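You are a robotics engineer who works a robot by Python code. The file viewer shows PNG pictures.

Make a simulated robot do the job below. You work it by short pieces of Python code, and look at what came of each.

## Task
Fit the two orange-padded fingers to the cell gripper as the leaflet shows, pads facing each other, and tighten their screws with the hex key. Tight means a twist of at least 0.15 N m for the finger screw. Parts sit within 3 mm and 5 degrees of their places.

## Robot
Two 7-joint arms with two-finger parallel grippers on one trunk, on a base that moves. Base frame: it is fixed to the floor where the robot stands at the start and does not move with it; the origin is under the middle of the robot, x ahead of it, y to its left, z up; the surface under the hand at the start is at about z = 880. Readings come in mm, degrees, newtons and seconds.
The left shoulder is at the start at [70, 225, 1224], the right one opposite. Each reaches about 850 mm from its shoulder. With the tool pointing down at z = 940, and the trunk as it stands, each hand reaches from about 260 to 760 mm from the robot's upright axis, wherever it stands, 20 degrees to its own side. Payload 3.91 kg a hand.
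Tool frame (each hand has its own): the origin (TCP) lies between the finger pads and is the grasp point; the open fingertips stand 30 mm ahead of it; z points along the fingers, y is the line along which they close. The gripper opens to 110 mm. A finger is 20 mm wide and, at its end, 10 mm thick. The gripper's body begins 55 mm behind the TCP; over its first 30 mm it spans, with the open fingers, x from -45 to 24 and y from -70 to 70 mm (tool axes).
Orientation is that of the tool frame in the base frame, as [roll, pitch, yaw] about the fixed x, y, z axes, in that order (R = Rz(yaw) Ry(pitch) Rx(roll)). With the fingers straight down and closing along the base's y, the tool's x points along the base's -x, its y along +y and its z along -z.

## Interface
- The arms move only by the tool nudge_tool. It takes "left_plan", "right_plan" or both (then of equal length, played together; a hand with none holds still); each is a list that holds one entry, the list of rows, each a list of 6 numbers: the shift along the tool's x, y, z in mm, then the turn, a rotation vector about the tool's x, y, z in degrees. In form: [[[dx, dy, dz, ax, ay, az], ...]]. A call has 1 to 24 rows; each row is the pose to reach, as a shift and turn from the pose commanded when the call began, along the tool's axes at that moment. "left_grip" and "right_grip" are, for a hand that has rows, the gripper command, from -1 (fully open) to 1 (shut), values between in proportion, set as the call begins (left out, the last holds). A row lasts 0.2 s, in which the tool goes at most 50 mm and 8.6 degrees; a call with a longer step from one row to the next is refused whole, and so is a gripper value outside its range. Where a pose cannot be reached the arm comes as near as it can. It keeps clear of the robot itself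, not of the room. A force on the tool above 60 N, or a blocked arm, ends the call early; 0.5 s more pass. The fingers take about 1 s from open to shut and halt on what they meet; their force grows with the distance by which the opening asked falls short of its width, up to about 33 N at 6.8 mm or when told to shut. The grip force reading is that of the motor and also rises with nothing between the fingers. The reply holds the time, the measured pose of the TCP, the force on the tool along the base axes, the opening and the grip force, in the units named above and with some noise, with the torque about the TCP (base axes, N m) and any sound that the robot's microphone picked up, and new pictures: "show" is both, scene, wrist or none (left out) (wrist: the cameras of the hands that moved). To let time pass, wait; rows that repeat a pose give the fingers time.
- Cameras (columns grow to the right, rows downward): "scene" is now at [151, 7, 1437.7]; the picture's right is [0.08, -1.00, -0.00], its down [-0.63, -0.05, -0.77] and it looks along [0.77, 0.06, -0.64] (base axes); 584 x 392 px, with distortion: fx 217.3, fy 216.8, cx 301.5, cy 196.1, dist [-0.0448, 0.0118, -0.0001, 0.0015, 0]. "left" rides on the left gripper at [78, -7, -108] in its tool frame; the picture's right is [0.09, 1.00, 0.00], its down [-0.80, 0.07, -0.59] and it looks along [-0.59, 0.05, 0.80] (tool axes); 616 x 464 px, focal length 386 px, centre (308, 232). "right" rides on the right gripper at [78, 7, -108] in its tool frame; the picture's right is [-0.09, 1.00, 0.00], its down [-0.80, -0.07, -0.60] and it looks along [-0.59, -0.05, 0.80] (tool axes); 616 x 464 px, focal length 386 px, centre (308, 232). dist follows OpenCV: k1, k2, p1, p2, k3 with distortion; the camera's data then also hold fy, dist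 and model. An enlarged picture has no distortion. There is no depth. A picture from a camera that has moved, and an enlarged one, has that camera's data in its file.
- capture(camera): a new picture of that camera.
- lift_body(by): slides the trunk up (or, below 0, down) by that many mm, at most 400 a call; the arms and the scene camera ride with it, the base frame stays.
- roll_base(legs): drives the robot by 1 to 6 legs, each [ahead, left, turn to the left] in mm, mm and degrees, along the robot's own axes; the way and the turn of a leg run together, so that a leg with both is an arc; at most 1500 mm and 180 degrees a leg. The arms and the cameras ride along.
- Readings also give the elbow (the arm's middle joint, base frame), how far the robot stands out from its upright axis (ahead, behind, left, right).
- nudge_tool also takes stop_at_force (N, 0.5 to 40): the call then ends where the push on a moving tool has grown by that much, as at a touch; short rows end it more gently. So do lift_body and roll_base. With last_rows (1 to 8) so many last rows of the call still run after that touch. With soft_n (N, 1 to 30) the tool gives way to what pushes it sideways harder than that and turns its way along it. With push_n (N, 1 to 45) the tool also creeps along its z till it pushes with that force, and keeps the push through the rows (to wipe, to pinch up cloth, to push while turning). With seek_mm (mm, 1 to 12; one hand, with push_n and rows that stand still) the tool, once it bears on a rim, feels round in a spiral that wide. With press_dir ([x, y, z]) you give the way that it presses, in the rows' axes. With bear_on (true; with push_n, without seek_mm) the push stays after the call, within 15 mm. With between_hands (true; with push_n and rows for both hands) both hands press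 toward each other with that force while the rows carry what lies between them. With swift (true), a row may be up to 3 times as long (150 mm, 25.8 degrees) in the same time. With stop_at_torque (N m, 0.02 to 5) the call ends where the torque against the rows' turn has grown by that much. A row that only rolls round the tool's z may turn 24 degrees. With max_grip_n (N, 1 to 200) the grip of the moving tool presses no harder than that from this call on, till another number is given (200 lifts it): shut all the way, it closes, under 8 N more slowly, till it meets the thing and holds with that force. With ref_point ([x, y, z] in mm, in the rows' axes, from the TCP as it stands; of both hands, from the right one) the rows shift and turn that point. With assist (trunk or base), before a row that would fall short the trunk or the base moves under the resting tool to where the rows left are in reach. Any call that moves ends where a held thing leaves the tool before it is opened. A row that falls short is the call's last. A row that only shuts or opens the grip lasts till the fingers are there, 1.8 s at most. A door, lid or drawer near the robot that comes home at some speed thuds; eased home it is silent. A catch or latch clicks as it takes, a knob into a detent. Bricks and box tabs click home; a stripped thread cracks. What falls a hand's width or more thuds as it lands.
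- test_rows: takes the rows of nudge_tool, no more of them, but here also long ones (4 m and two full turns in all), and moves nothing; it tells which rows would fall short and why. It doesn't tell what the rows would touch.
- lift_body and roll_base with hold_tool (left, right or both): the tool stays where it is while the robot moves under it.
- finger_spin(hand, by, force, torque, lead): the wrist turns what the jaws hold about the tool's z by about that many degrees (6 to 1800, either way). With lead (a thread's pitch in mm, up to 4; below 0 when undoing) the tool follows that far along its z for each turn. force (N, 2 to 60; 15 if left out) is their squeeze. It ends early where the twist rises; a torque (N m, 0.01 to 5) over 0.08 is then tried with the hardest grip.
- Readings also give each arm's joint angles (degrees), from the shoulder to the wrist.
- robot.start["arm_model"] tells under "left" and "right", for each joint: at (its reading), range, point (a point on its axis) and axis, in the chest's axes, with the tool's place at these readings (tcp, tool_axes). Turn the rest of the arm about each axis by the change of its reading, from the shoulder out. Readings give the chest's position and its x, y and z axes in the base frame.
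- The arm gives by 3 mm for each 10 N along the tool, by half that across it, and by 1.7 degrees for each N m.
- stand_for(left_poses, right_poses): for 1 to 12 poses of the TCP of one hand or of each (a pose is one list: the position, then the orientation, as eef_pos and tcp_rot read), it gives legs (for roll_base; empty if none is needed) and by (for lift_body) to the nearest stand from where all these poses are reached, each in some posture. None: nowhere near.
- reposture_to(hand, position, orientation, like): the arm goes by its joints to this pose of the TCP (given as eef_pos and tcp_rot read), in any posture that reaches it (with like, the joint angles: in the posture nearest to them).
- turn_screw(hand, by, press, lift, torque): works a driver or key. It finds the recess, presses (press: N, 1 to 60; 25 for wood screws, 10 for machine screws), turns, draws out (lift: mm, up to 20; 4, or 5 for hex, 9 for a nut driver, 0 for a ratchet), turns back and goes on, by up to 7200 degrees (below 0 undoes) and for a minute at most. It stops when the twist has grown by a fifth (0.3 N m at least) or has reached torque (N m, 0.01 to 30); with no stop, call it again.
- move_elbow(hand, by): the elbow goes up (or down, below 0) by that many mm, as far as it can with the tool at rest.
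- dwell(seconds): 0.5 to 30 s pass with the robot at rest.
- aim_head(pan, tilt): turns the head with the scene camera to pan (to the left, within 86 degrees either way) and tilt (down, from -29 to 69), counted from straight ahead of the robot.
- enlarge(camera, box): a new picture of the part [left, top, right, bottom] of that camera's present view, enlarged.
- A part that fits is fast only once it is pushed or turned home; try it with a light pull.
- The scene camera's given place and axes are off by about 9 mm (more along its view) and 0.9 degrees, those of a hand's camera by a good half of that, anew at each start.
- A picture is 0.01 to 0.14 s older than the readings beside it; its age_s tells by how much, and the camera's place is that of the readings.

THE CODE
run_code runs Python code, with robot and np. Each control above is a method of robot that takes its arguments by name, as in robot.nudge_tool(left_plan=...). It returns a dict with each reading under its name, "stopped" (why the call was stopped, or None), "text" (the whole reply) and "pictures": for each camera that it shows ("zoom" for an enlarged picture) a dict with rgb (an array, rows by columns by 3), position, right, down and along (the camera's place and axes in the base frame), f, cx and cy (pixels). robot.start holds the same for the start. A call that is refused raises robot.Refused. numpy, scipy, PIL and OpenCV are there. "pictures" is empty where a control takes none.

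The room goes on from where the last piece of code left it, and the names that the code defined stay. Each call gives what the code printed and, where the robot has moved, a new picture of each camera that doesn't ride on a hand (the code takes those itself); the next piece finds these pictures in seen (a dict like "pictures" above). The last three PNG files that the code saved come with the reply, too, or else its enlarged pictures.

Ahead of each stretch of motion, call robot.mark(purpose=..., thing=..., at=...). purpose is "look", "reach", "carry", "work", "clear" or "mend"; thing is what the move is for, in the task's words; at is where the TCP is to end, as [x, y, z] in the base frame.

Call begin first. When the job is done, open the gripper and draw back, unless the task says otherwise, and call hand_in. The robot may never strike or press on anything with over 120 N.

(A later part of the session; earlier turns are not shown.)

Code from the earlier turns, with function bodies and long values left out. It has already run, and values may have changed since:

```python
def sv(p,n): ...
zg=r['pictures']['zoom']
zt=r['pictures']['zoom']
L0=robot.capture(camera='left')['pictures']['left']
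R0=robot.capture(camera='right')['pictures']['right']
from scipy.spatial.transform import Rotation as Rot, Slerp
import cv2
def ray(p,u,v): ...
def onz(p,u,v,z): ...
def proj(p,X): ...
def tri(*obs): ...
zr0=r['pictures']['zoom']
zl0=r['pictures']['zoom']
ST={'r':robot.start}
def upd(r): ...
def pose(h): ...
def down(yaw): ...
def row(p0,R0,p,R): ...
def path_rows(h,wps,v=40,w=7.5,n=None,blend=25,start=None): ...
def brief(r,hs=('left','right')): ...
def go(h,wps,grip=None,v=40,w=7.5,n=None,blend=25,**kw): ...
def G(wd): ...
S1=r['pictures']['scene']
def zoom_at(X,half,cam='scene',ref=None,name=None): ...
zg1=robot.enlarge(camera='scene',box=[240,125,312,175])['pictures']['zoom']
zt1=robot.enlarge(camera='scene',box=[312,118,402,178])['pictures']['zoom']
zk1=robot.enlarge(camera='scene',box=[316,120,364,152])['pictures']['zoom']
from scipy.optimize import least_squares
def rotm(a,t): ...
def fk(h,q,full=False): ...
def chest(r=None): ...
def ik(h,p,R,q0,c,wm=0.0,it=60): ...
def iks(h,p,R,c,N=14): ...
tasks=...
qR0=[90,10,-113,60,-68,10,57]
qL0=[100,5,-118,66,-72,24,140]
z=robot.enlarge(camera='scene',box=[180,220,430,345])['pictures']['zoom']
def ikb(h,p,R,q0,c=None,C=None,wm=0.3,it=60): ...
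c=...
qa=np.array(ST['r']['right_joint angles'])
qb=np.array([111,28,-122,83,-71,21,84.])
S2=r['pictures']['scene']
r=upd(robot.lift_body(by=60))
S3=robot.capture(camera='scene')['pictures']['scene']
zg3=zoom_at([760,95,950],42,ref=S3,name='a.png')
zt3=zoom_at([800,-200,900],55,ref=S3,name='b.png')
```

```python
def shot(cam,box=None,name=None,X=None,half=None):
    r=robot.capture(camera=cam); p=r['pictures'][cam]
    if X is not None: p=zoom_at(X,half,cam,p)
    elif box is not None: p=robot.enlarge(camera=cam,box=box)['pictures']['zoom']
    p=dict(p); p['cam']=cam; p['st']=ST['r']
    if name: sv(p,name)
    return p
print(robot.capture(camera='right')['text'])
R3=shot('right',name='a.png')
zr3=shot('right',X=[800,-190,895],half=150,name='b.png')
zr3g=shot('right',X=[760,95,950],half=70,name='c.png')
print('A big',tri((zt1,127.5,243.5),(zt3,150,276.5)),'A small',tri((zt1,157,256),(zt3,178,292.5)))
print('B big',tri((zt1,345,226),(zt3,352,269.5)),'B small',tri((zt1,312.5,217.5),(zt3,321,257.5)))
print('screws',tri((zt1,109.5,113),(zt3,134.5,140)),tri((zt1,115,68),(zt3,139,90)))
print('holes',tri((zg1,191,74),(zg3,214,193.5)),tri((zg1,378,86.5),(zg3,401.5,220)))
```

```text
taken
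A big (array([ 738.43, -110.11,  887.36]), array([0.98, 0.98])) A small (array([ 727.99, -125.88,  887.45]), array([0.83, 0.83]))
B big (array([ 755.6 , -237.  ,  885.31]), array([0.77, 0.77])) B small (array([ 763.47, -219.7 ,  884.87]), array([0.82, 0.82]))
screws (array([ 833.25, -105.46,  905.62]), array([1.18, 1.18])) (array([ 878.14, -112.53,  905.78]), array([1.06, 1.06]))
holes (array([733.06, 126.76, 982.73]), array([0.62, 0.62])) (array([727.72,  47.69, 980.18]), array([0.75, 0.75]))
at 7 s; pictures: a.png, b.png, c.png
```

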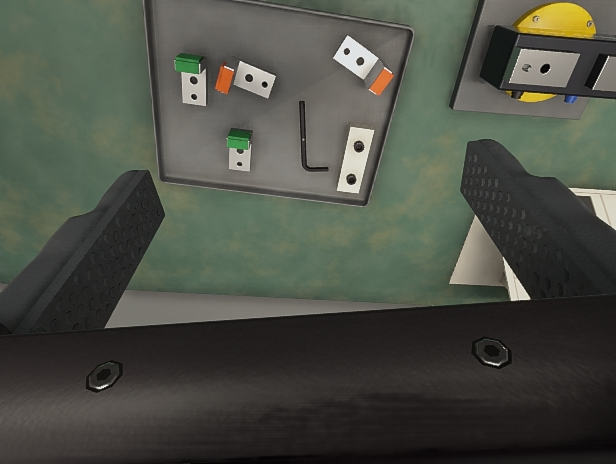

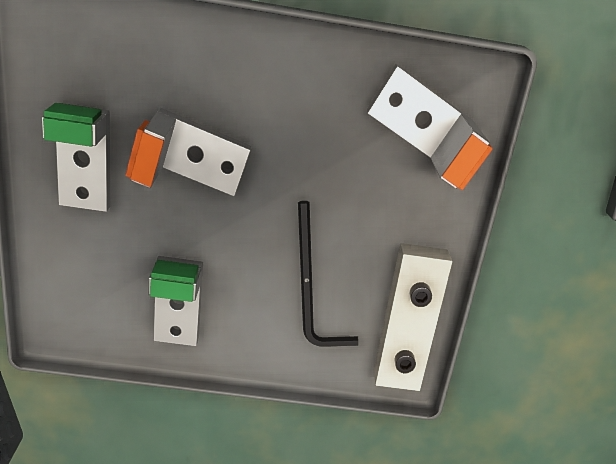

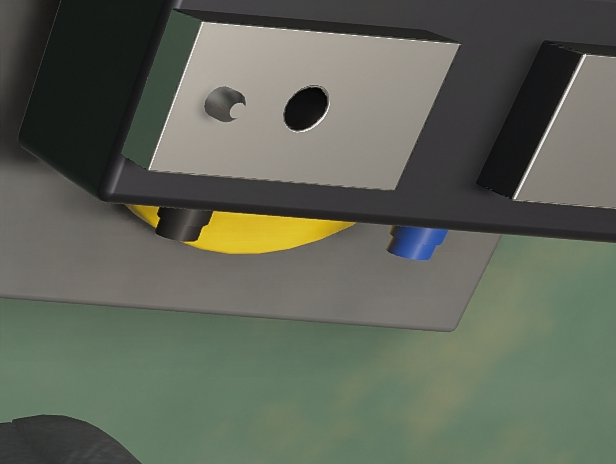

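```python
def blob(p,u,v,rad=25,frac=0.5):
    g=np.asarray(p['rgb']).astype(np.float32).mean(2); H,W=g.shape
    x0,y0=int(max(0,u-rad)),int(max(0,v-rad)); sub=g[y0:int(v+rad)+1,x0:int(u+rad)+1]
    k=4; s=cv2.resize(sub,None,fx=k,fy=k,interpolation=cv2.INTER_CUBIC)
    cu,cv_=int((u-x0+.5)*k),int((v-y0+.5)*k)
    lo=np.median(s[cv_-6:cv_+7,cu-6:cu+7]); hi=np.percentile(s,75)
    n,lab=cv2.connectedComponents((s<lo+frac*(hi-lo)).astype(np.uint8))
    m=(lab==lab[cv_,cu]).astype(np.uint8); c=max(cv2.findContours(m,cv2.RETR_EXTERNAL,cv2.CHAIN_APPROX_NONE)[0],key=len)
    (ex,ey),(a,b),ang=cv2.fitEllipse(c)
    return np.array([(ex+.5)/k-.5+x0,(ey+.5)/k-.5+y0,a/k,b/k])
OBS=[]
def tag(p,cam,stop): p['cam']=cam; p['stop']=stop
def ob(name,p,u,v,b=0,s=1.0):
    if b:
        e=blob(p,u,v,b); print(name,(u,v),e); u,v=e[:2]
    OBS.append((name,p,u,v,s))
for p,c,s in [(zt,'scene',0),(zg,'scene',0),(zr0,'right',0),(zl0,'left',0),(zt1,'scene',1),(zg1,'scene',1),(zk1,'scene',1),(zt3,'scene',3),(zg3,'scene',3),(zr3,'right',3),(zr3g,'right',3)]: tag(p,c,s)
for p,L in [(zt,[(128,231),(153.5,243),(317,225.5),(288,216.5)]),(zr0,[(476,183),(446,168),(220,229),(254,237)]),(zt1,[(127.5,243.5),(157,256),(345,226),(312.5,217.5)]),(zt3,[(150,276.5),(178,292.5),(352,269.5),(321,257.5)]),(zr3,[(423,120),(395,99),(195,154),(227,167)])]:
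    for n,(u,v) in zip(['Ab','As','Bb','Bs'],L): ob(n,p,u,v,14)
ob('HL',zg,232,115,14);ob('HR',zg,369,130,14);ob('HL',zg1,191,74,16);ob('HR',zg1,378,86.5,16);ob('HL',zg3,214,193.5,18);ob('HR',zg3,401.5,220,18);ob('HR',zr3g,306,108,40)
zr3s=shot('right',box=[280,95,420,200],name='a.png'); tag(zr3s,'right',3)
fr1=shot('right',box=[90,155,190,230],name='b.png'); fr2=shot('right',box=[435,125,535,200],name='c.png')
def toolpt(p,h,x):
    r=p['st']; return np.array(r[h+'_eef_pos'])+Rot.from_euler('xyz',r[h+'_tcp_rot'],degrees=True).apply(x)
for p,s in ((fr1,-1),(fr2,1)): print([proj(p,toolpt(p,'right',[x,s*y,30])) for x,y in [(-10,55),(10,55),(10,65)]])
```

```text
Ab (128, 231) [127.4  230.99   8.16  13.72]
As (153.5, 243) [152.99 243.29   6.32  10.9 ]
Bb (317, 225.5) [316.13 225.68   7.61  14.28]
Bs (288, 216.5) [287.78 216.68   5.6   10.79]
Ab (476, 183) [475.93 182.07  12.89  19.38]
As (446, 168) [445.71 167.81  10.27  14.77]
Bb (220, 229) [219.5  227.92  12.74  18.05]
Bs (254, 237) [253.89 236.37   9.56  13.91]
Ab (127.5, 243.5) [126.88 243.38   9.63  15.97]
As (157, 256) [156.61 255.98   7.57  12.61]
Bb (345, 226) [344.54 226.22   9.15  16.  ]
Bs (312.5, 217.5) [312.2  217.48   6.85  12.44]
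Ab (150, 276.5) [149.89 276.3   10.81  15.04]
As (178, 292.5) [177.55 292.4    8.4   11.95]
Bb (352, 269.5) [351.16 269.53  10.1   15.48]
Bs (321, 257.5) [320.69 257.68   7.56  11.9 ]
Ab (423, 120) [423.1  119.37  16.21  18.11]
As (395, 99) [395.28  99.22  12.93  14.37]
Bb (195, 154) [194.88 153.77  15.71  17.33]
Bs (227, 167) [226.85 166.97  12.17  13.11]
HL (232, 115) [232.02 114.71   8.09  14.91]
HR (369, 130) [369.23 130.07   8.33  14.86]
HL (191, 74) [191.12  74.64  11.33  20.16]
HR (378, 86.5) [377.92  87.02  11.35  20.15]
HL (214, 193.5) [213.83 193.84  14.93  20.47]
HR (401.5, 220) [401.76 220.83  15.54  20.52]
HR (306, 108) [305.13 107.97  35.26  50.53]
[array([582.77, 344.  ]), array([497.07,  88.12]), array([347.37, 100.29])]
[array([ 50.96, 408.82]), array([ 89.26, 133.27]), array([252.11, 120.02])]
at 7 s; pictures: a.png, b.png, c.png
```

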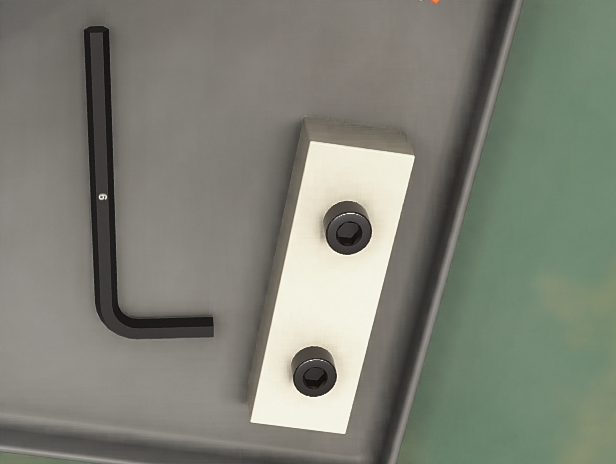

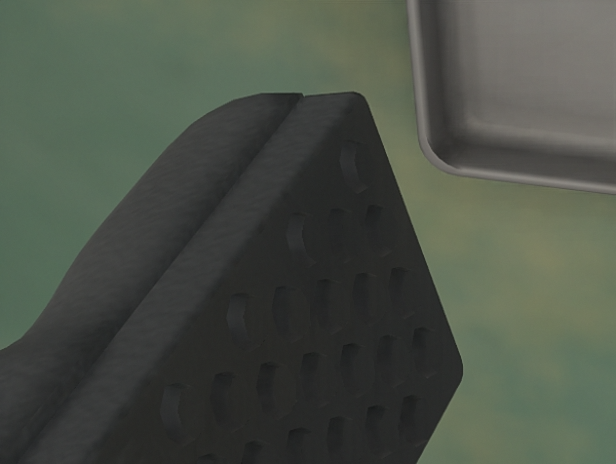

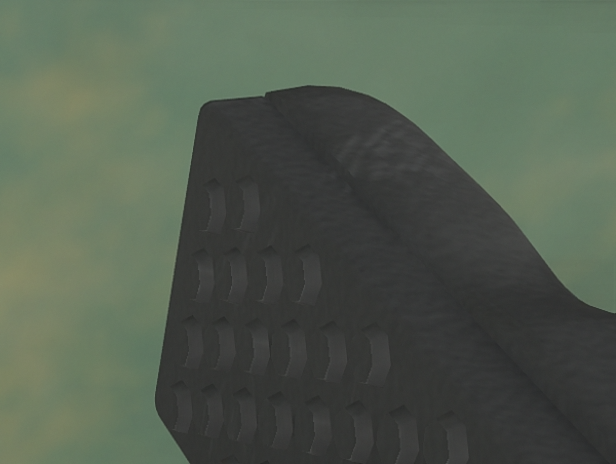

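```python
ob('S1',zr3s,349,232);ob('S2',zr3s,315,377);ob('S1',zk1,160,185,s=1.5);ob('S2',zk1,170,100,s=1.5);ob('S1',zt3,134.5,140);ob('S2',zt3,139,90);ob('S1',zr0,472,344)
CAL={c:np.zeros(7) for c in ('scene','right','left')}; PT={}; STP={}
def corr(p,cal=None,stp=None):
    cal=CAL[p['cam']] if cal is None else cal
    if stp is None: stp=STP.get((p['cam'],p.get('stop')),np.zeros(6))
    M=np.array([p['right'],p['down'],p['along']],float).T; U,_,Vt=np.linalg.svd(M); M=U@Vt
    o=np.array(p['position'])+M@(cal[:3]+stp[:3]); M2=M@Rot.from_rotvec(np.radians(cal[3:6]+stp[3:])).as_matrix()
    q=dict(p); q.update(position=o,right=M2[:,0],down=M2[:,1],along=M2[:,2],f=p['f']*(1+cal[6]/100))
    if 'fy' in p: q['fy']=p['fy']*(1+cal[6]/100)
    return q
CONS=[lambda P:(P['Ab'][2]-P['As'][2])/.05,lambda P:(P['Ab'][2]-P['Bb'][2])/.05,lambda P:(P['Bs'][2]-P['Bb'][2])/.05,lambda P:(P['S1'][2]-P['S2'][2])/.05,lambda P:(P['HL'][2]-P['HR'][2])/.05]
FING=[(fr1,'right',(1,-1),(362,90)),(fr1,'right',(-1,-1),(465,375)),(fr2,'right',(1,1),(201,101)),(fr2,'right',(-1,1),(153,407))]
def BA(fs=0.3,fing=(5,10,10),verbose=True):
    names=sorted({o[0] for o in OBS}); stops=sorted({(o[1]['cam'],o[1]['stop']) for o in OBS},key=str); cams=list(CAL)
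    for n in names:
        if n not in PT: PT[n]=tri(*[(corr(p),u,v) for m,p,u,v,s in OBS if m==n])[0]
    x0=np.r_[np.concatenate([CAL[c] for c in cams]),np.zeros(6*len(stops)),np.concatenate([PT[n] for n in names]),10,55,30]
    def un(x):
        cal={c:x[7*i:7*i+7] for i,c in enumerate(cams)}; k=7*len(cams)
        st={s:x[k+6*i:k+6*i+6] for i,s in enumerate(stops)}; k+=6*len(stops)
        return cal,st,{n:x[k+3*i:k+3*i+3] for i,n in enumerate(names)},x[-3:]
    def res(x):
        cal,st,P,fg=un(x); r=[]; ch={}
        for n,p,u,v,s in OBS:
            if id(p) not in ch: ch[id(p)]=corr(p,cal[p['cam']],st[(p['cam'],p['stop'])])
            r+=list((proj(ch[id(p)],P[n])-[u+.5,v+.5])/(s*0.7))
        for p,h,(a,b),uv in FING: r+=list((proj(corr(p,cal[h],np.zeros(6)),toolpt(p,h,fg*[a,b,1]))-uv)/5)
        r+=list((fg-[10,55,30])/fing)
        for c in cams: r+=list(cal[c]/(np.array([6,6,12,.6,.6,.6,fs]) if c=='scene' else np.array([3.5,3.5,7,.35,.35,.35,fs])))
        for s in stops: r+=list(st[s]/[.4,.4,.4,.06,.06,.06])
        r+=[f(P) for f in CONS]
        return np.array(r)
    s=least_squares(res,x0,x_scale='jac',loss='soft_l1',f_scale=2); cal,st,P,fg=un(s.x)
    sd=np.sqrt(np.diag(np.linalg.pinv(s.jac.T@s.jac))); cs,_,Ps,fgs=un(sd)
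    CAL.update(cal);STP.update(st);PT.update(P)
    print('cost',round(2*s.cost,1),'dof',len(s.fun)-len(s.x),'finger',fg,fgs)
    if verbose:
        for c in cams: print(c,cal[c],cs[c])
        for n in names: print(n,P[n],Ps[n])
        print('big',[(o[0],o[1]['cam'],o[1]['stop'],s.fun[2*i:2*i+2].round(1)) for i,o in enumerate(OBS) if np.abs(s.fun[2*i:2*i+2]).max()>2.5])
BA(); BA(fs=2)
```

```text
cost 15.4 dof 57 finger [10.13 57.58 27.97] [0.47 2.52 5.03]
scene [  1.06   0.75 -12.58   0.25   0.93  -0.46  -0.05] [2.85 2.89 4.73 0.23 0.2  0.14 0.29]
right [ 1.36  0.84 11.45  0.58 -0.2   0.4   0.14] [0.79 2.47 4.72 0.25 0.26 0.12 0.3 ]
left [-0.  0. -0.  0. -0. -0. -0.] [3.5  3.5  7.   0.35 0.35 0.35 0.3 ]
Ab [ 735.59 -124.32  897.92] [3.26 1.57 4.62]
As [ 725.15 -140.19  897.92] [3.25 1.55 4.62]
Bb [ 752.43 -252.19  897.92] [3.36 1.62 4.62]
Bs [ 759.85 -234.68  897.92] [3.36 1.61 4.62]
HL [731.73 115.95 988.3 ] [3.12 1.77 4.48]
HR [724.72  35.99 988.3 ] [3.12 1.65 4.47]
S1 [ 832.51 -120.63  915.13] [3.43 1.63 4.88]
S2 [ 878.55 -127.81  915.14] [3.54 1.69 4.88]
big []
cost 12.7 dof 57 finger [10.41 59.   28.68] [0.48 2.48 5.1 ]
scene [  1.53   0.47 -10.36   0.26   0.87  -0.49  -0.13] [2.86 2.89 7.6  0.24 0.21 0.14 0.96]
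right [ 1.12  0.59  5.88  0.44 -0.12  0.4   1.84] [0.81 2.5  5.53 0.26 0.26 0.12 1.14]
left [ 0. -0. -0. -0. -0. -0. -0.] [3.5  3.5  7.   0.35 0.35 0.35 2.  ]
Ab [ 737.66 -124.02  896.53] [3.58 1.56 4.51]
As [ 727.2  -139.9   896.53] [3.57 1.54 4.51]
Bb [ 754.57 -251.89  896.53] [3.7  1.61 4.51]
Bs [ 762.   -234.38  896.53] [3.7  1.59 4.51]
HL [732.74 116.3  987.76] [3.19 1.79 4.29]
HR [725.74  36.41 987.76] [3.19 1.66 4.29]
S1 [ 834.9  -120.31  913.52] [3.83 1.61 4.79]
S2 [ 881.07 -127.47  913.52] [3.95 1.68 4.79]
big []
at 7 s; pictures: none, as the robot has not moved
```

```python
def eul(R): return list(map(float,R.as_euler('xyz',degrees=True)))
tgt=[748,-106,1060]; q,e,mg,el=ikb('right',tgt,down(56.6),qR0); print(q,e,mg,el)
robot.mark(purpose='reach',thing='first orange-padded finger',at=[748,-106,955])
r=upd(robot.reposture_to(hand='right',position=tgt,orientation=eul(down(56.6)),like=list(map(float,q)))); brief(r)
R4=shot('right',name='a.png'); tag(R4,'right',4)
def look(cam,X,half,stop,name=None):
    ref=dict(robot.capture(camera=cam)['pictures'][cam]); ref['cam']=cam
    p=dict(zoom_at(X,half,cam,corr(ref),name)); p['st']=ST['r']; tag(p,cam,stop); return p
z4a=look('right',[740,-118,915],70,4,'b.png')
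for n in PT: print(n,proj(corr(R4),PT[n]),proj(corr(z4a),PT[n]))
```

```text
[ 118.23   35.26 -124.04   92.43  -72.18   22.03   92.09] 2.4804728996153924e-13 11.8196006033737 [ 534.77 -296.96 1395.41]
t 13.1 stopped None
  left [598.6, 438.0, 1180.5] [-179.9, 0.3, -175.1] F [0.0, 0.3, 0.4] M [0.0, 0.02, -0.03] w 110.0 0.1 q [158.4, 55.2, -146.1, 110.5, -84.6, 32.2, 128.9]
  right [749.0, -105.5, 1059.0] [179.9, -0.1, -123.5] F [-0.3, 0.6, -0.2] M [0.0, 0.03, 0.01] w 110.0 0.1 q [119.9, 34.6, -126.4, 93.2, -70.3, 23.1, 93.1]
Ab [300.56  53.11] [292.87 155.43]
As [297.26  19.35] [278.35   6.86]
Bb [ 111.57 -139.34] [-538.74 -691.42]
Bs [131.61 -91.85] [-450.55 -482.44]
HL [516.3  356.35] [1242.18 1489.8 ]
HR [477.91 289.29] [1073.28 1194.68]
S1 [194.98 157.84] [-171.7   616.28]
S2 [144.59 187.51] [-393.46  746.82]
at 13 s; pictures: scene, a.png, b.png
```

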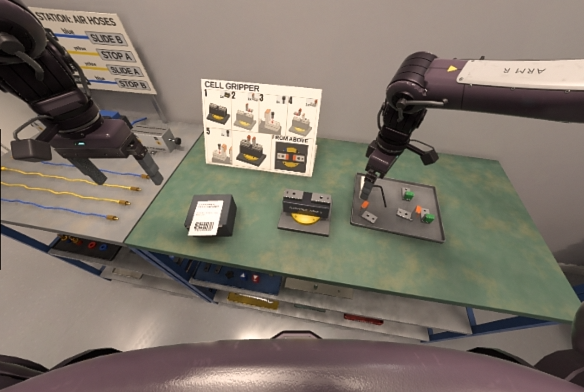

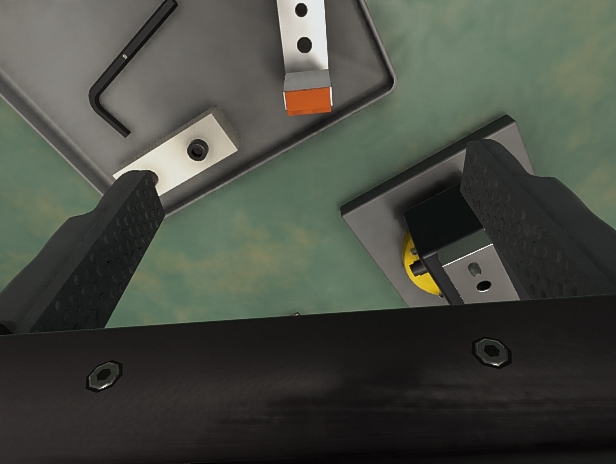

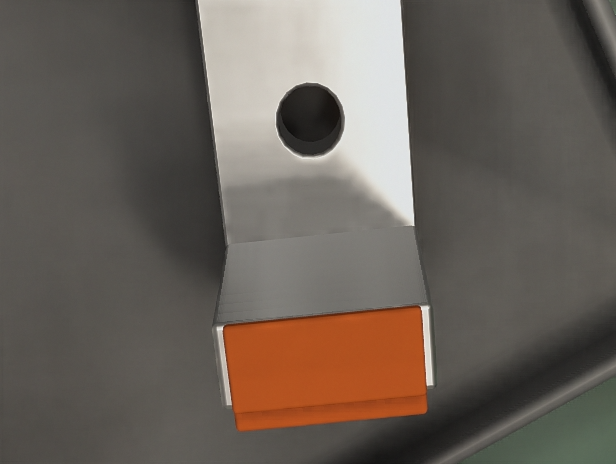

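```python
def lookb(cam,box,stop,name=None):
    p=shot(cam,box=box,name=name); tag(p,cam,stop); return p
z4b=lookb('right',[225,0,385,120],4); ob('Ab',z4a,310,120,50); ob('As',z4b,(301-225)*3.85,10*3.85,36)
z4c=lookb('right',[420,230,530,312],4,'a.png'); ob('HR',z4c,(484.5-420)*5.6,(286-230)*5.6,60)
z4d=lookb('right',[140,100,250,182],4,'b.png')
z4e=lookb('right',[50,0,240,143],4,'c.png')
```

```text
Ab (310, 120) [309.8  119.5   67.86  73.53]
As (292.6, 38.5) [293.2   37.92  49.28  56.13]
HR (361.2, 313.59999999999997) [356.45 313.73  52.6   82.95]
at 13 s; pictures: a.png, b.png, c.png
```

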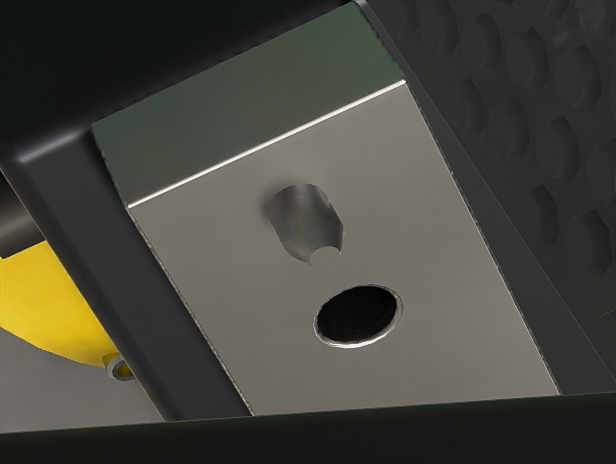

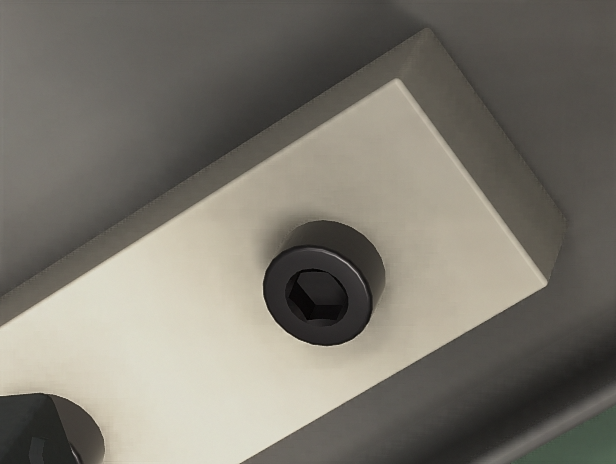

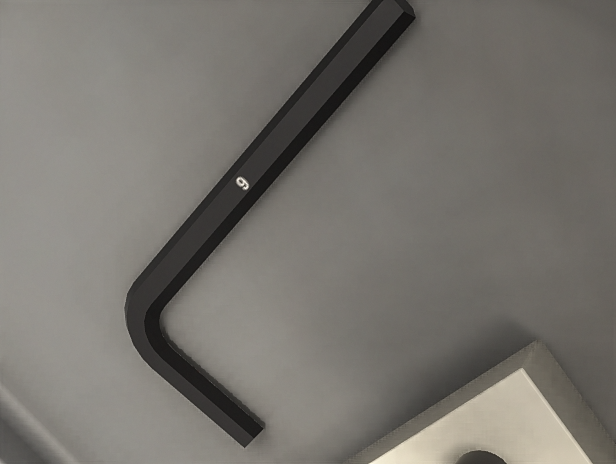

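```python
OBS.pop(); ob('HR',z4c,358,316,s=2)
ob('S1',z4d,317.5,295.5,s=1.5)
for p,u,v in [(zr3s,102,196.5),(z4e,242,183),(zk1,365,246),(zt3,232,171),(zr0,334.5,322.5)]: ob('K6',p,u,v)
ob('C1',z4d,398,78,s=3);ob('C1',zr3s,309,142,s=2);ob('C2',z4d,548,284,s=3);ob('C2',zr3s,414,156,s=2)
ob('At1',z4a,421,306,s=3);ob('At1',zr3,473,133,s=2);ob('At2',z4a,222,324,s=3);ob('At2',zr3,442,175,s=2)
ob('PRt',z4c,324,258,s=3);ob('PRt',zr3g,237.5,111,s=2)
ob('J1',z4c,406,81,s=2);ob('J1',zr3g,202,22,s=1.5);ob('J2',z4c,128,207,s=2);ob('J2',zr3g,149,170,s=1.5)
CONS+=[lambda P:(P['J1'][2]-P['HR'][2])/.2,lambda P:(P['J2'][2]-P['HR'][2])/.2,lambda P:(P['At1'][2]-P['At2'][2])/.2]
BA(); BA(fs=2)
```

```text
cost 33.6 dof 82 finger [ 9.7  55.33 25.8 ] [0.28 1.32 3.87]
scene [  1.76   1.21 -10.12   0.12   0.93  -0.48  -0.03] [2.13 2.63 3.91 0.19 0.18 0.13 0.29]
right [ 0.95  2.3  15.63  0.98 -0.09  0.37  0.03] [0.57 2.24 3.77 0.17 0.19 0.1  0.25]
left [ 0. -0. -0. -0. -0.  0. -0.] [3.5  3.5  7.   0.35 0.35 0.35 0.3 ]
Ab [ 734.32 -124.5   896.18] [0.9  1.1  4.08]
As [ 723.93 -140.34  896.18] [0.91 1.09 4.08]
At1 [ 732.76 -103.83  935.06] [1.2  1.75 6.98]
At2 [ 753.81 -117.95  935.06] [1.59 1.51 6.98]
Bb [ 751.15 -251.95  896.17] [1.04 1.17 4.08]
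Bs [ 758.5  -234.48  896.17] [1.03 1.16 4.08]
C1 [ 813.28 -130.65  889.55] [ 5.95  2.01 15.58]
C2 [ 810.88 -103.22  907.07] [ 3.87  2.33 10.16]
HL [730.75 115.13 986.13] [1.01 1.34 4.  ]
HR [723.81  35.39 986.13] [0.89 1.2  4.  ]
J1 [706.76   8.29 986.15] [0.89 1.16 4.  ]
J2 [736.01   5.91 986.1 ] [0.91 1.15 4.01]
K6 [ 827.85 -190.35  892.59] [1.07 1.26 4.26]
PRt [722.39  16.94 993.94] [0.92 1.27 4.05]
S1 [ 830.82 -120.84  913.25] [1.02 1.22 4.25]
S2 [ 876.4  -127.81  913.25] [1.09 1.29 4.25]
big []
cost 33.5 dof 82 finger [ 9.72 55.39 26.03] [0.3  1.4  3.92]
scene [ 1.94  1.09 -8.47  0.1   0.92 -0.48 -0.24] [2.22 2.65 7.24 0.2  0.18 0.13 0.88]
right [ 0.95  2.18 15.62  0.97 -0.09  0.37  0.07] [0.57 2.26 4.05 0.18 0.19 0.11 0.46]
left [ 0.  0.  0.  0. -0.  0.  0.] [3.5  3.5  7.   0.35 0.35 0.35 2.  ]
Ab [ 734.3  -124.53  896.01] [0.9  1.13 4.16]
As [ 723.92 -140.37  896.01] [0.91 1.11 4.16]
At1 [ 732.74 -103.85  934.89] [1.21 1.77 7.02]
At2 [ 753.79 -117.97  934.89] [1.59 1.54 7.02]
Bb [ 751.13 -251.97  896.01] [1.05 1.17 4.17]
Bs [ 758.49 -234.51  896.01] [1.04 1.17 4.17]
C1 [ 813.29 -130.67  889.34] [ 5.99  2.02 15.68]
C2 [ 810.83 -103.27  907.  ] [ 3.89  2.35 10.25]
HL [730.73 115.1  985.97] [1.03 1.43 4.08]
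HR [723.79  35.36 985.97] [0.91 1.27 4.08]
J1 [706.74   8.27 985.99] [0.91 1.21 4.08]
J2 [736.     5.89 985.94] [0.93 1.2  4.08]
K6 [ 827.83 -190.38  892.43] [1.08 1.27 4.32]
PRt [722.37  16.92 993.78] [0.94 1.32 4.12]
S1 [ 830.8  -120.87  913.09] [1.03 1.23 4.31]
S2 [ 876.39 -127.85  913.09] [1.11 1.31 4.31]
big []
at 13 s; pictures: none, as the robot has not moved
```

```python
FG=(0.5,1,0.5)
ob('At1',zt3,118,225.5,s=2);ob('At2',zt3,139,201,s=2)
OBS.pop();OBS.pop()
BA(fing=FG)
c=corr(z4a); zb=PT['Ab'][2]
d=PT['As']-PT['Ab']; d/=np.linalg.norm(d); n=np.array([-d[1],d[0],0]); print('yaw',np.degrees(np.arctan2(-d[1],-d[0])))
loc=lambda X:np.array([(X-PT['Ab'])@d,(X-PT['Ab'])@n,X[2]-zb])
print([loc(onz(c,u,v,zb)) for u,v in [(228,243),(414,226),(198,0),(401,0),(276,120),(344,120)]])
for h in (38,40,42,44,46): print(h,[loc(onz(c,u,v,zb+h)) for u,v in [(213,325),(430,304),(224,406),(436,386),(238,431),(428,413)]])
c3=corr(zr3); print([loc(onz(c3,u,v,zb)) for u,v in [(398,66),(369,113),(461,114),(431,156)]])
c3=corr(zt1)
for h in (38,42,46): print(h,[loc(onz(c3,u,v,zb+h)) for u,v in [(101,187),(124,160)]])
for h in (-8,-10,-12): print(h,loc(onz(c3,159,289,zb+h)),loc(onz(c3,160,276,zb)))
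```

```text
cost 35.4 dof 82 finger [ 9.75 55.42 29.92] [0.2  0.77 0.5 ]
scene [ 2.06  3.09 -7.34  0.06  0.91 -0.48 -0.05] [2.11 2.04 2.95 0.17 0.17 0.12 0.29]
right [ 0.96 -0.1  18.66  0.98 -0.1   0.37  0.04] [0.45 0.46 2.07 0.14 0.15 0.1  0.25]
left [-0.  0.  0.  0.  0. -0.  0.] [3.5  3.5  7.   0.35 0.35 0.35 0.3 ]
Ab [ 734.19 -124.56  892.31] [0.73 0.8  2.01]
As [ 723.81 -140.39  892.31] [0.73 0.79 2.01]
At1 [ 732.64 -103.88  931.19] [1.06 1.59 6.03]
At2 [ 753.69 -118.    931.19] [1.48 1.31 6.04]
Bb [ 751.01 -252.    892.31] [0.88 0.88 2.01]
Bs [ 758.36 -234.53  892.31] [0.87 0.87 2.01]
C1 [ 813.18 -130.71  885.6 ] [ 5.95  1.85 15.21]
C2 [ 810.76 -103.29  903.2 ] [3.81 2.13 9.43]
HL [730.66 115.08 982.28] [0.86 1.06 1.91]
HR [723.72  35.32 982.29] [0.69 0.92 1.91]
J1 [706.66   8.23 982.31] [0.68 0.88 1.91]
J2 [735.91   5.84 982.25] [0.7  0.87 1.92]
K6 [ 827.75 -190.42  888.62] [0.93 0.93 2.19]
PRt [722.29  16.88 990.09] [0.71 1.04 2.01]
S1 [ 830.75 -120.89  909.27] [0.89 0.89 2.16]
S2 [ 876.33 -127.87  909.27] [0.99 0.95 2.16]
big []
yaw 56.74368511120607
[array([-15.13,  13.6 ,   0.  ]), array([-15.43, -13.56,   0.  ]), array([16.19, 13.61,  0.  ]), array([ 13.54, -13.72,   0.  ]), array([0.46, 4.79, 0.  ]), array([-0.47, -4.71,  0.  ])]
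38 [array([-16.33,  14.04,  38.  ]), array([-16.43, -13.77,  38.  ]), array([-26.77,  14.  ,  38.  ]), array([-26.87, -13.92,  38.  ]), array([-30.24,  12.58,  38.  ]), array([-30.3 , -12.66,  38.  ])]
40 [array([-15.8 ,  13.87,  40.  ]), array([-15.9, -13.7,  40. ]), array([-26.14,  13.82,  40.  ]), array([-26.24, -13.85,  40.  ]), array([-29.59,  12.42,  40.  ]), array([-29.64, -12.6 ,  40.  ])]
42 [array([-15.26,  13.69,  42.  ]), array([-15.36, -13.62,  42.  ]), array([-25.51,  13.65,  42.  ]), array([-25.61, -13.77,  42.  ]), array([-28.93,  12.26,  42.  ]), array([-28.99, -12.53,  42.  ])]
44 [array([-14.73,  13.52,  44.  ]), array([-14.83, -13.55,  44.  ]), array([-24.89,  13.47,  44.  ]), array([-24.98, -13.69,  44.  ]), array([-28.27,  12.1 ,  44.  ]), array([-28.33, -12.47,  44.  ])]
46 [array([-14.19,  13.35,  46.  ]), array([-14.29, -13.47,  46.  ]), array([-24.26,  13.3 ,  46.  ]), array([-24.35, -13.62,  46.  ]), array([-27.61,  11.94,  46.  ]), array([-27.67, -12.4 ,  46.  ])]
[array([ 27.69, -14.  ,   0.  ]), array([27.35, 13.37,  0.  ]), array([-15.44, -13.53,   0.  ]), array([-15.08,  12.93,   0.  ])]
38 [array([-17.44,  -8.1 ,  38.  ]), array([-18.02,  19.64,  38.  ])]
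42 [array([-15.44, -12.69,  42.  ]), array([-16.02,  14.82,  42.  ])]
46 [array([-13.44, -17.28,  46.  ]), array([-14.02,  10.01,  46.  ])]
-8 [ 29.14 -14.7   -8.  ] [ 27.74 -13.33   0.  ]
-10 [ 28.4  -12.62 -10.  ] [ 27.74 -13.33   0.  ]
-12 [ 27.66 -10.55 -12.  ] [ 27.74 -13.33   0.  ]
at 13 s; pictures: none, as the robot has not moved
```

```python
pA=PT['Ab']-19*d; pA[2]=931
robot.mark(purpose='reach',thing='first orange-padded finger',at=list(map(float,pA)))
r=go('right',[(pA,down(56.7))],grip=G(50),v=25)
R5=lookb('right',[0,0,616,464],5,'a.png')
z5=look('right',PT['Ab'],90,5,'b.png')
for n_ in ('Ab','As','At1','At2'): print(n_,proj(corr(z5),PT[n_]))
s5=look('scene',pA,40,5,'c.png')
```

```text
t 15.0 stopped None
  right [742.7, -108.6, 933.4] [-179.8, -0.1, -123.5] F [0.9, -0.9, 0.3] M [-0.01, 0.04, 0.01] w 50.0 0.1 q [102.8, 34.6, -126.1, 89.5, -61.2, 10.3, 92.6]
   right joints allow a turn about the tool's z of [90.0, -270.0]
Ab [307.76 232.69]
As [285.24  41.7 ]
At1 [462.11 559.07]
At2 [174.61 579.76]
at 15 s; pictures: scene, a.png, b.png, c.png
```

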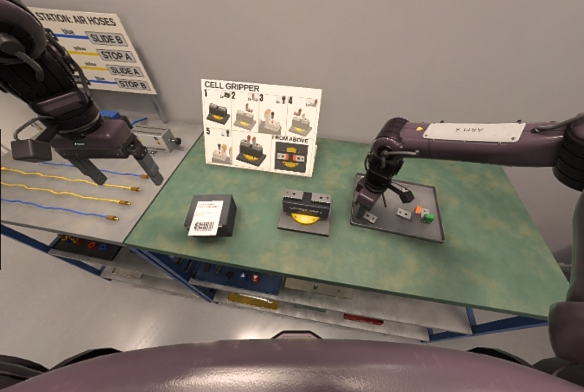

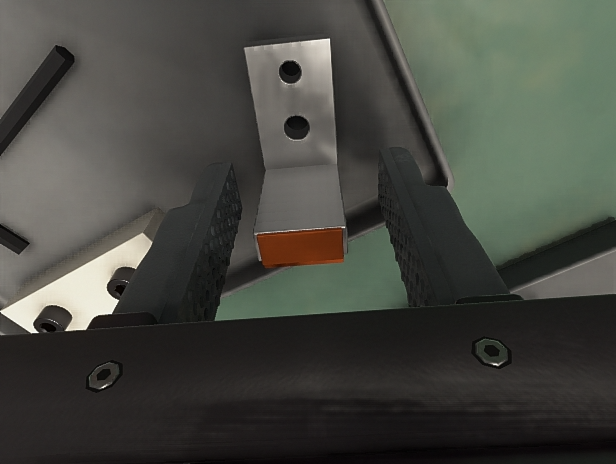

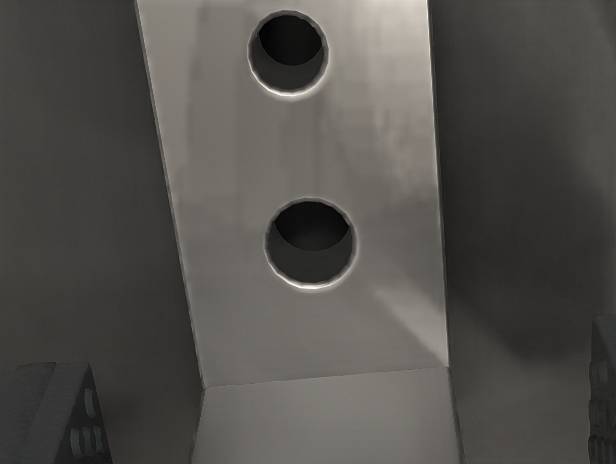

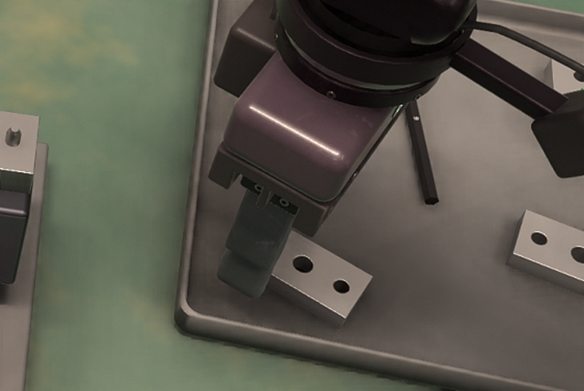

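```python
ob('Ab',z5,310.5,244,s=2); ob('As',z5,288,54,s=2); ob('At1',R5,341.5,227,s=1); ob('At2',R5,257,233,s=1)
z5s=lookb('right',[20,250,150,348],5,'a.png')
MNT={'right':(np.array([78,7,-108.]),),'left':(np.array([78,-7,-108.]),)}
for i in range(4):
    p=robot.capture(camera='right')['pictures']['right']; print(p['position'],p['right'].round(4).tolist(),p['down'].round(4).tolist(),p['along'].round(4).tolist())
p0,R0_=pose('right'); print(p0+R0_.apply(MNT['right'][0]))
for p,h in ((R5,'right'),(R4,'right'),(R3,'right')):
    r_=p['st']; Rr=Rot.from_euler('xyz',r_[h+'_tcp_rot'],degrees=True); print(Rr.inv().apply(p['position']-r_[h+'_eef_pos']),Rr.inv().apply([p['right'],p['down'],p['along']]).round(4).tolist())
BA(fing=FG)
```

```text
[ 694.3 -169.  1042.3] [-0.7833, 0.6217, -0.0019] [0.4998, 0.6315, 0.5928] [0.3697, 0.4633, -0.8053]
[ 694.3 -169.  1042.3] [-0.7833, 0.6217, -0.0019] [0.4998, 0.6315, 0.5928] [0.3697, 0.4633, -0.8053]
[ 694.3 -169.  1042.3] [-0.7833, 0.6217, -0.0019] [0.4998, 0.6315, 0.5928] [0.3697, 0.4633, -0.8053]
[ 694.3 -169.  1042.3] [-0.7833, 0.6217, -0.0019] [0.4998, 0.6315, 0.5928] [0.3697, 0.4633, -0.8053]
[ 693.6  -169.41 1041.51]
[  77.27    6.64 -108.79] [[-0.0861, 0.9963, -0.0017], [-0.8014, -0.0703, -0.594], [-0.5918, -0.0498, 0.8044]]
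[  79.05    7.36 -109.25] [[-0.0847, 0.9964, 0.0007], [-0.8022, -0.0678, -0.5931], [-0.591, -0.0508, 0.8051]]
[  76.84    6.24 -109.02] [[-0.0886, 0.9961, 0.0004], [-0.7994, -0.0708, -0.5967], [-0.5943, -0.0532, 0.8025]]
cost 38.4 dof 90 finger [ 9.8  55.71 29.93] [0.2  0.75 0.5 ]
scene [ 2.14  2.75 -7.8   0.1   0.88 -0.47 -0.04] [2.1  2.03 2.94 0.17 0.17 0.12 0.29]
right [ 0.83 -0.19 17.85  0.9  -0.04  0.39  0.07] [0.41 0.44 1.97 0.11 0.13 0.1  0.25]
left [ 0. -0.  0.  0.  0.  0.  0.] [3.5  3.5  7.   0.35 0.35 0.35 0.3 ]
Ab [ 734.28 -124.15  893.34] [0.65 0.74 1.9 ]
As [ 723.91 -140.    893.35] [0.65 0.72 1.9 ]
At1 [ 732.36 -104.33  935.32] [0.69 0.79 1.91]
At2 [ 753.06 -118.21  935.32] [0.73 0.77 1.91]
Bb [ 751.09 -251.52  893.34] [0.8  0.79 1.9 ]
Bs [ 758.44 -234.07  893.34] [0.79 0.78 1.9 ]
C1 [ 813.75 -130.12  885.38] [ 6.18  1.88 15.81]
C2 [ 810.89 -102.84  904.07] [3.81 2.11 9.4 ]
HL [730.67 115.31 983.41] [0.84 1.03 1.79]
HR [723.7   35.57 983.41] [0.66 0.88 1.79]
J1 [706.65   8.45 983.43] [0.65 0.84 1.8 ]
J2 [735.9    6.08 983.37] [0.67 0.84 1.8 ]
K6 [ 827.77 -189.93  889.74] [0.85 0.84 2.06]
PRt [722.27  17.1  991.21] [0.68 1.01 1.9 ]
S1 [ 830.76 -120.48  910.4 ] [0.82 0.83 2.03]
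S2 [ 876.36 -127.45  910.4 ] [0.9  0.89 2.03]
big []
at 15 s; pictures: a.png
```

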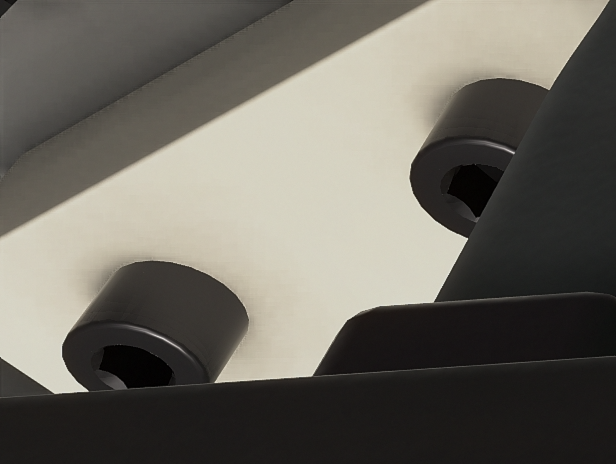

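```python
MS={'right':[],'left':[]}
def camR(p):
    M=np.array([p['right'],p['down'],p['along']],float).T; U,_,Vt=np.linalg.svd(M); return Rot.from_matrix(U@Vt)
def addms(h,p,r_):
    Rr=Rot.from_euler('xyz',r_[h+'_tcp_rot'],degrees=True); MS[h].append((Rr.inv().apply(np.array(p['position'])-r_[h+'_eef_pos']),Rr.inv()*camR(p)))
for p in (R3,R4,R5): addms('right',p,p['st'])
addms('right',R0,robot.start); addms('left',L0,robot.start)
def mount(h):
    nom=MNT[h][0]; N=len(MS[h]); t=(np.sum([m[0] for m in MS[h]],0)+4*nom)/(N+4)
    return np.clip(t,nom-.5,nom+.5),Rot.concatenate([m[1] for m in MS[h]]).mean()
def tcp_of(p,h):
    t,Rm=mount(h); R=camR(p)*Rm.inv(); return np.array(p['position'])-R.apply(t),R
CP={}
def upd(r):
    ST['r']=r
    for h in ('right','left'):
        CP[h]=robot.capture(camera=h)['pictures'][h]; addms(h,CP[h],r)
    return r
def pose(h): return tcp_of(CP[h],h)
def grip(h,g,**kw):
    r=upd(robot.nudge_tool(**{h+'_plan':[[[0,0,0,0,0,0]]],h+'_grip':g},**kw)); brief(r,(h,)); return r
r=grip('right',1)
z6=look('right',(PT['Ab']+PT['As'])/2,90,6,'a.png'); print(pose('right')[0],eul(pose('right')[1]))
dj=PT['HR']-PT['HL']; dj/=np.linalg.norm(dj); yawJ=np.degrees(np.arctan2(-dj[1],-dj[0])); print(yawJ)
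pJ=PT['HR']-18.3*dj; pJ[2]=PT['HR'][2]+50
if 22<r['right_width']<30:
    robot.mark(purpose='carry',thing='first orange-padded finger',at=list(map(float,pJ)))
    p0,R0_=pose('right')
    r=go('right',[(p0+[0,0,40],R0_),([738,-70,1060],down(70)),(pJ+[0,0,24],down(yawJ))],v=30)
    print(pose('right')[0],eul(pose('right')[1]),pJ)
    R7=lookb('right',[0,0,616,464],7,'b.png'); s7=look('scene',PT['HR']+[0,10,15],36,7,'c.png')
```

```text
t 16.2 stopped None
  right [742.7, -108.7, 933.5] [179.8, 0.3, -123.4] F [0.1, -0.3, 0.1] M [-0.02, -0.02, 0.04] w 27.3 33.1 q [102.7, 34.9, -126.0, 89.4, -61.1, 10.6, 92.3]
   left_mean force [-0.06, 0.12, -0.1]
   right_mean force [-0.15, -0.06, -0.06]
   right joints allow a turn about the tool's z of [90.0, -270.0]
[ 742.82 -107.82  934.48] [179.89686185578412, 0.21200605888225038, -123.42862119016384]
85.00315073174046
t 17.4 stopped stopped in row 5 (right hand): the held thing left the tool; the commanded pose is now the measured one
  right [737.6, -87.5, 1017.1] [-179.7, 0.0, -116.2] F [-0.1, -1.2, 0.0] M [-0.01, 0.01, 0.04] w 0.0 25.5 q [113.2, 34.1, -124.0, 94.4, -67.9, 17.0, 89.1]
   right joints allow a turn about the tool's z of [90.0, -270.0]
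   stopped in row 5 (right hand) the held thing left the tool; the commanded pose is now the measured one
[ 739.28  -87.24 1017.68] [-179.7306344581058, 0.03605313377465274, -116.10696224188882] [ 725.29   53.8  1033.41]
at 17 s; pictures: scene, a.png, b.png, c.png
```

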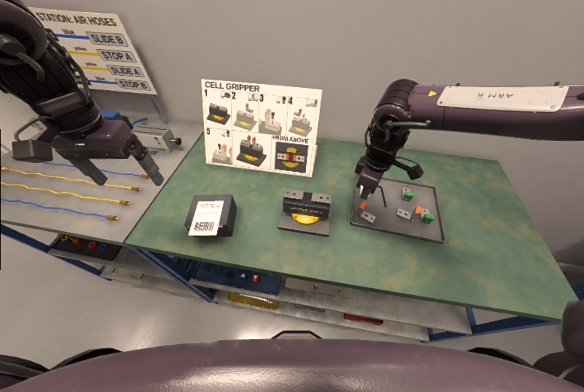

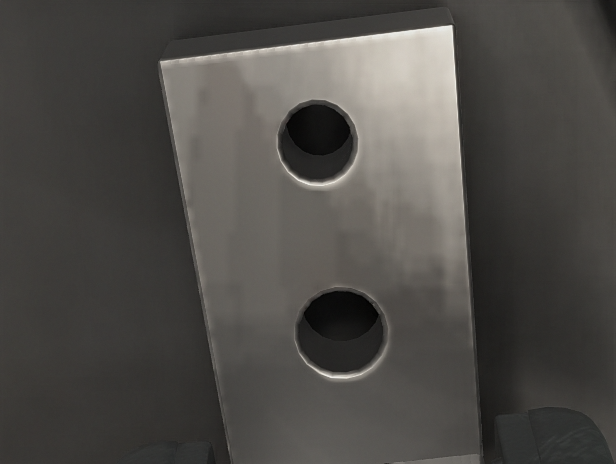

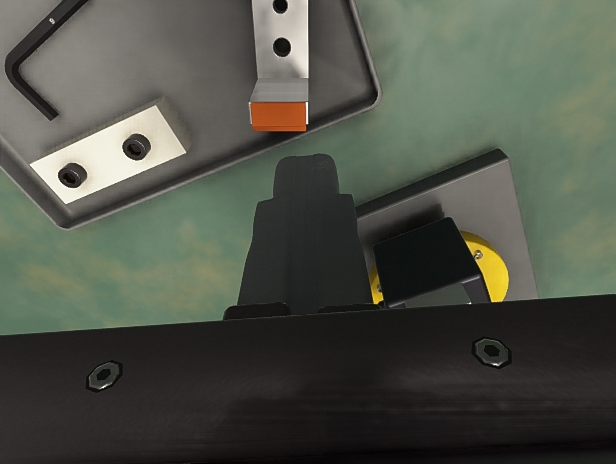

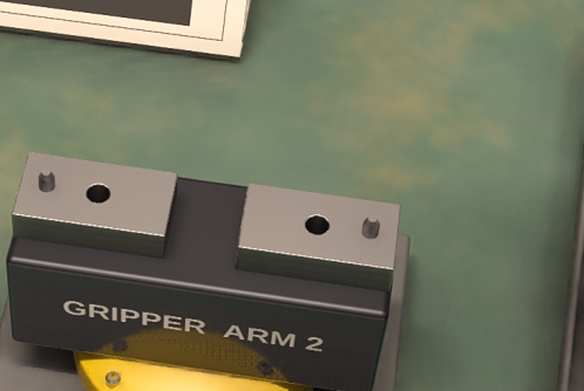

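```python
print(r['text'])
z7=lookb('right',[190,0,376,140],7,'a.png')
for n_ in ('Ab','As','At1','At2'): print(n_,proj(corr(z7),PT[n_]))
s7t=look('scene',[745,-110,935],36,7,'b.png')
z7s=lookb('right',[25,90,195,218],7,'c.png')
```

```text
time: 17.4
left_eef_pos: [599.4, 439.3, 1178.5]
left_tcp_rot: [-179.9, 0.3, -175.1]
left_force: [-0.1, -0.1, -0.4]
left_moment: [-0.02, 0.02, 0.01]
left_width: 110.0
left_grasp_force: 0.2
left_joint angles: [158.2, 55.3, -146.1, 110.6, -84.4, 32.1, 129.0]
left_elbow: [313.2, 537.2, 1446.1]
right_eef_pos: [737.6, -87.5, 1017.1]
right_tcp_rot: [-179.7, 0.0, -116.2]
right_force: [-0.1, -1.2, 0.0]
right_moment: [-0.01, 0.01, 0.04]
right_width: 0.0
right_grasp_force: 25.5
right_joint angles: [113.2, 34.1, -124.0, 94.4, -67.9, 17.0, 89.1]
right_elbow: [547.2, -292.3, 1375.5]
right joints allow a turn about the tool's z of: [90.0, -270.0]
trunk travel left (down, up): [-780.0, 160.0]
robot x, y, heading: [205.2, 59.5, 4.9]
stands out: [579.0, 265.0, 548.0, 458.0]
chest position: [209.2, 61.7, 1284.3]
chest axes: [[0.9963, 0.0855, -0.0037], [-0.0855, 0.9963, -0.0012], [0.0036, 0.0015, 1.0]]
head pan, tilt: [-0.1, 52.0]
stopped in row 5 (right hand): the held thing left the tool; the commanded pose is now the measured one
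Ab [290.4  119.33]
As [288.49 -24.98]
At1 [364.47 303.31]
At2 [178.74 295.22]
at 17 s; pictures: a.png, b.png, c.png
```

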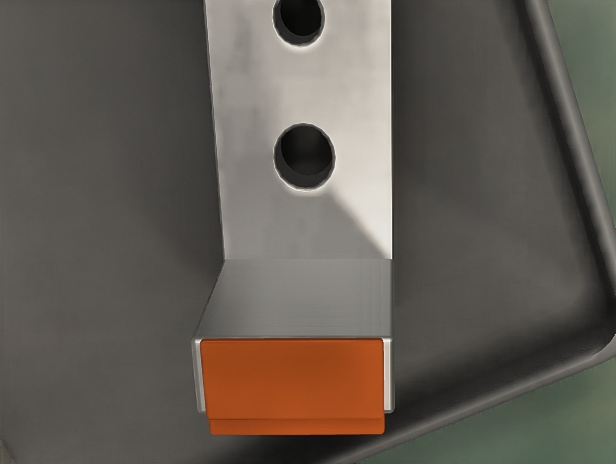

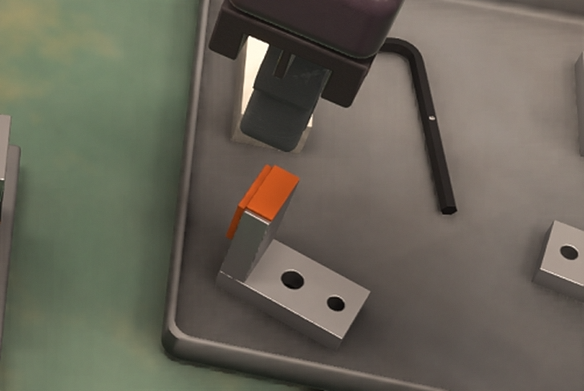

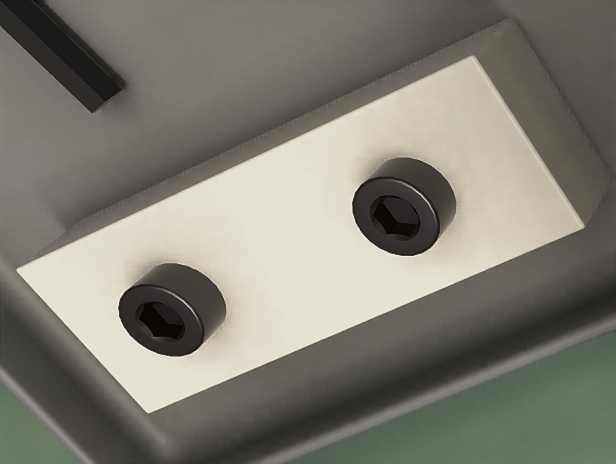

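```python
ob('S1',z7s,396,216,s=1.5);ob('S2',z7s,160.5,320,s=1.5);ob('C1',z7s,475,55,s=2.5);ob('C2',z7s,585,227,s=2.5);ob('K6',R7,52,20.5,s=.7)
BA(fing=FG)
c=corr(z7); zb=PT['Ab'][2]
A2=onz(c,304.5,157.5,zb); e1,e2=onz(c,224,260,zb),onz(c,391,259,zb); f1,f2=onz(c,208,0,zb),onz(c,391,0,zb)
d=(f1-e1)/np.linalg.norm(f1-e1)+(f2-e2)/np.linalg.norm(f2-e2); d/=np.linalg.norm(d); n=np.array([-d[1],d[0],0]); yawA=np.degrees(np.arctan2(-d[1],-d[0])); print(A2,yawA)
loc=lambda X:np.array([(X-A2)@d,(X-A2)@n,X[2]-zb])
print([loc(onz(c,u,v,zb+42)) for u,v in [(193,338),(394,337),(198,412),(395,411)]])
for zz in (893,898): print('rim',[loc(onz(c,u,v,zz)) for u,v in [(300,460),(450,400),(560,358)]])
fc=lookb('right',[255,140,360,219],7,'a.png')
pp,RR=pose('right'); print([proj(corr(fc),pp+RR.apply(x)) for x in ([10,0,30],[10,10,30],[10,-10,30],[10,0,15])])
```

```text
cost 44.0 dof 100 finger [ 9.77 55.52 29.92] [0.19 0.7  0.5 ]
scene [ 2.11  2.6  -7.74  0.09  0.84 -0.43 -0.04] [2.1  1.99 2.85 0.16 0.17 0.12 0.29]
right [ 0.67 -0.19 18.34  0.93  0.01  0.43  0.08] [0.38 0.43 1.85 0.11 0.12 0.1  0.24]
left [-0. -0.  0.  0.  0. -0.  0.] [3.5  3.5  7.   0.35 0.35 0.35 0.3 ]
Ab [ 734.66 -123.7   892.82] [0.59 0.7  1.83]
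As [ 724.27 -139.56  892.82] [0.59 0.68 1.83]
At1 [ 732.76 -103.89  934.87] [0.62 0.75 1.83]
At2 [ 753.47 -117.79  934.87] [0.67 0.73 1.83]
Bb [ 751.38 -251.11  892.82] [0.76 0.74 1.83]
Bs [ 758.76 -233.65  892.82] [0.74 0.74 1.83]
C1 [ 808.68 -131.17  898.99] [1.62 0.83 3.87]
C2 [ 812.13 -101.93  901.54] [1.73 1.09 4.04]
HL [731.17 115.82 983.13] [0.78 1.   1.73]
HR [724.11  36.03 983.13] [0.6  0.85 1.73]
J1 [707.06   8.89 983.15] [0.58 0.81 1.73]
J2 [736.32   6.5  983.1 ] [0.61 0.81 1.73]
K6 [ 828.18 -189.49  889.14] [0.79 0.79 1.97]
PRt [722.69  17.53 990.94] [0.62 0.99 1.84]
S1 [ 831.18 -120.07  909.97] [0.76 0.79 1.95]
S2 [ 876.8  -127.06  909.97] [0.86 0.85 1.95]
big []
[ 734.89 -118.64  892.82] 58.232992973633756
[array([-15.26,  13.44,  42.  ]), array([-14.96, -14.03,  42.  ]), array([-25.62,  13.6 ,  42.  ]), array([-25.32, -14.24,  42.  ])]
rim [array([-49.56,   2.46,   0.18]), array([-38.47, -24.02,   0.18]), array([-31.06, -42.54,   0.18])]
rim [array([-47.54,   2.09,   5.18]), array([-36.7 , -23.77,   5.18]), array([-29.47, -41.87,   5.18])]
[array([278.1 , 120.37]), array([446.91, 105.5 ]), array([110.55, 135.12]), array([276.1 , 240.25])]
at 17 s; pictures: a.png
```

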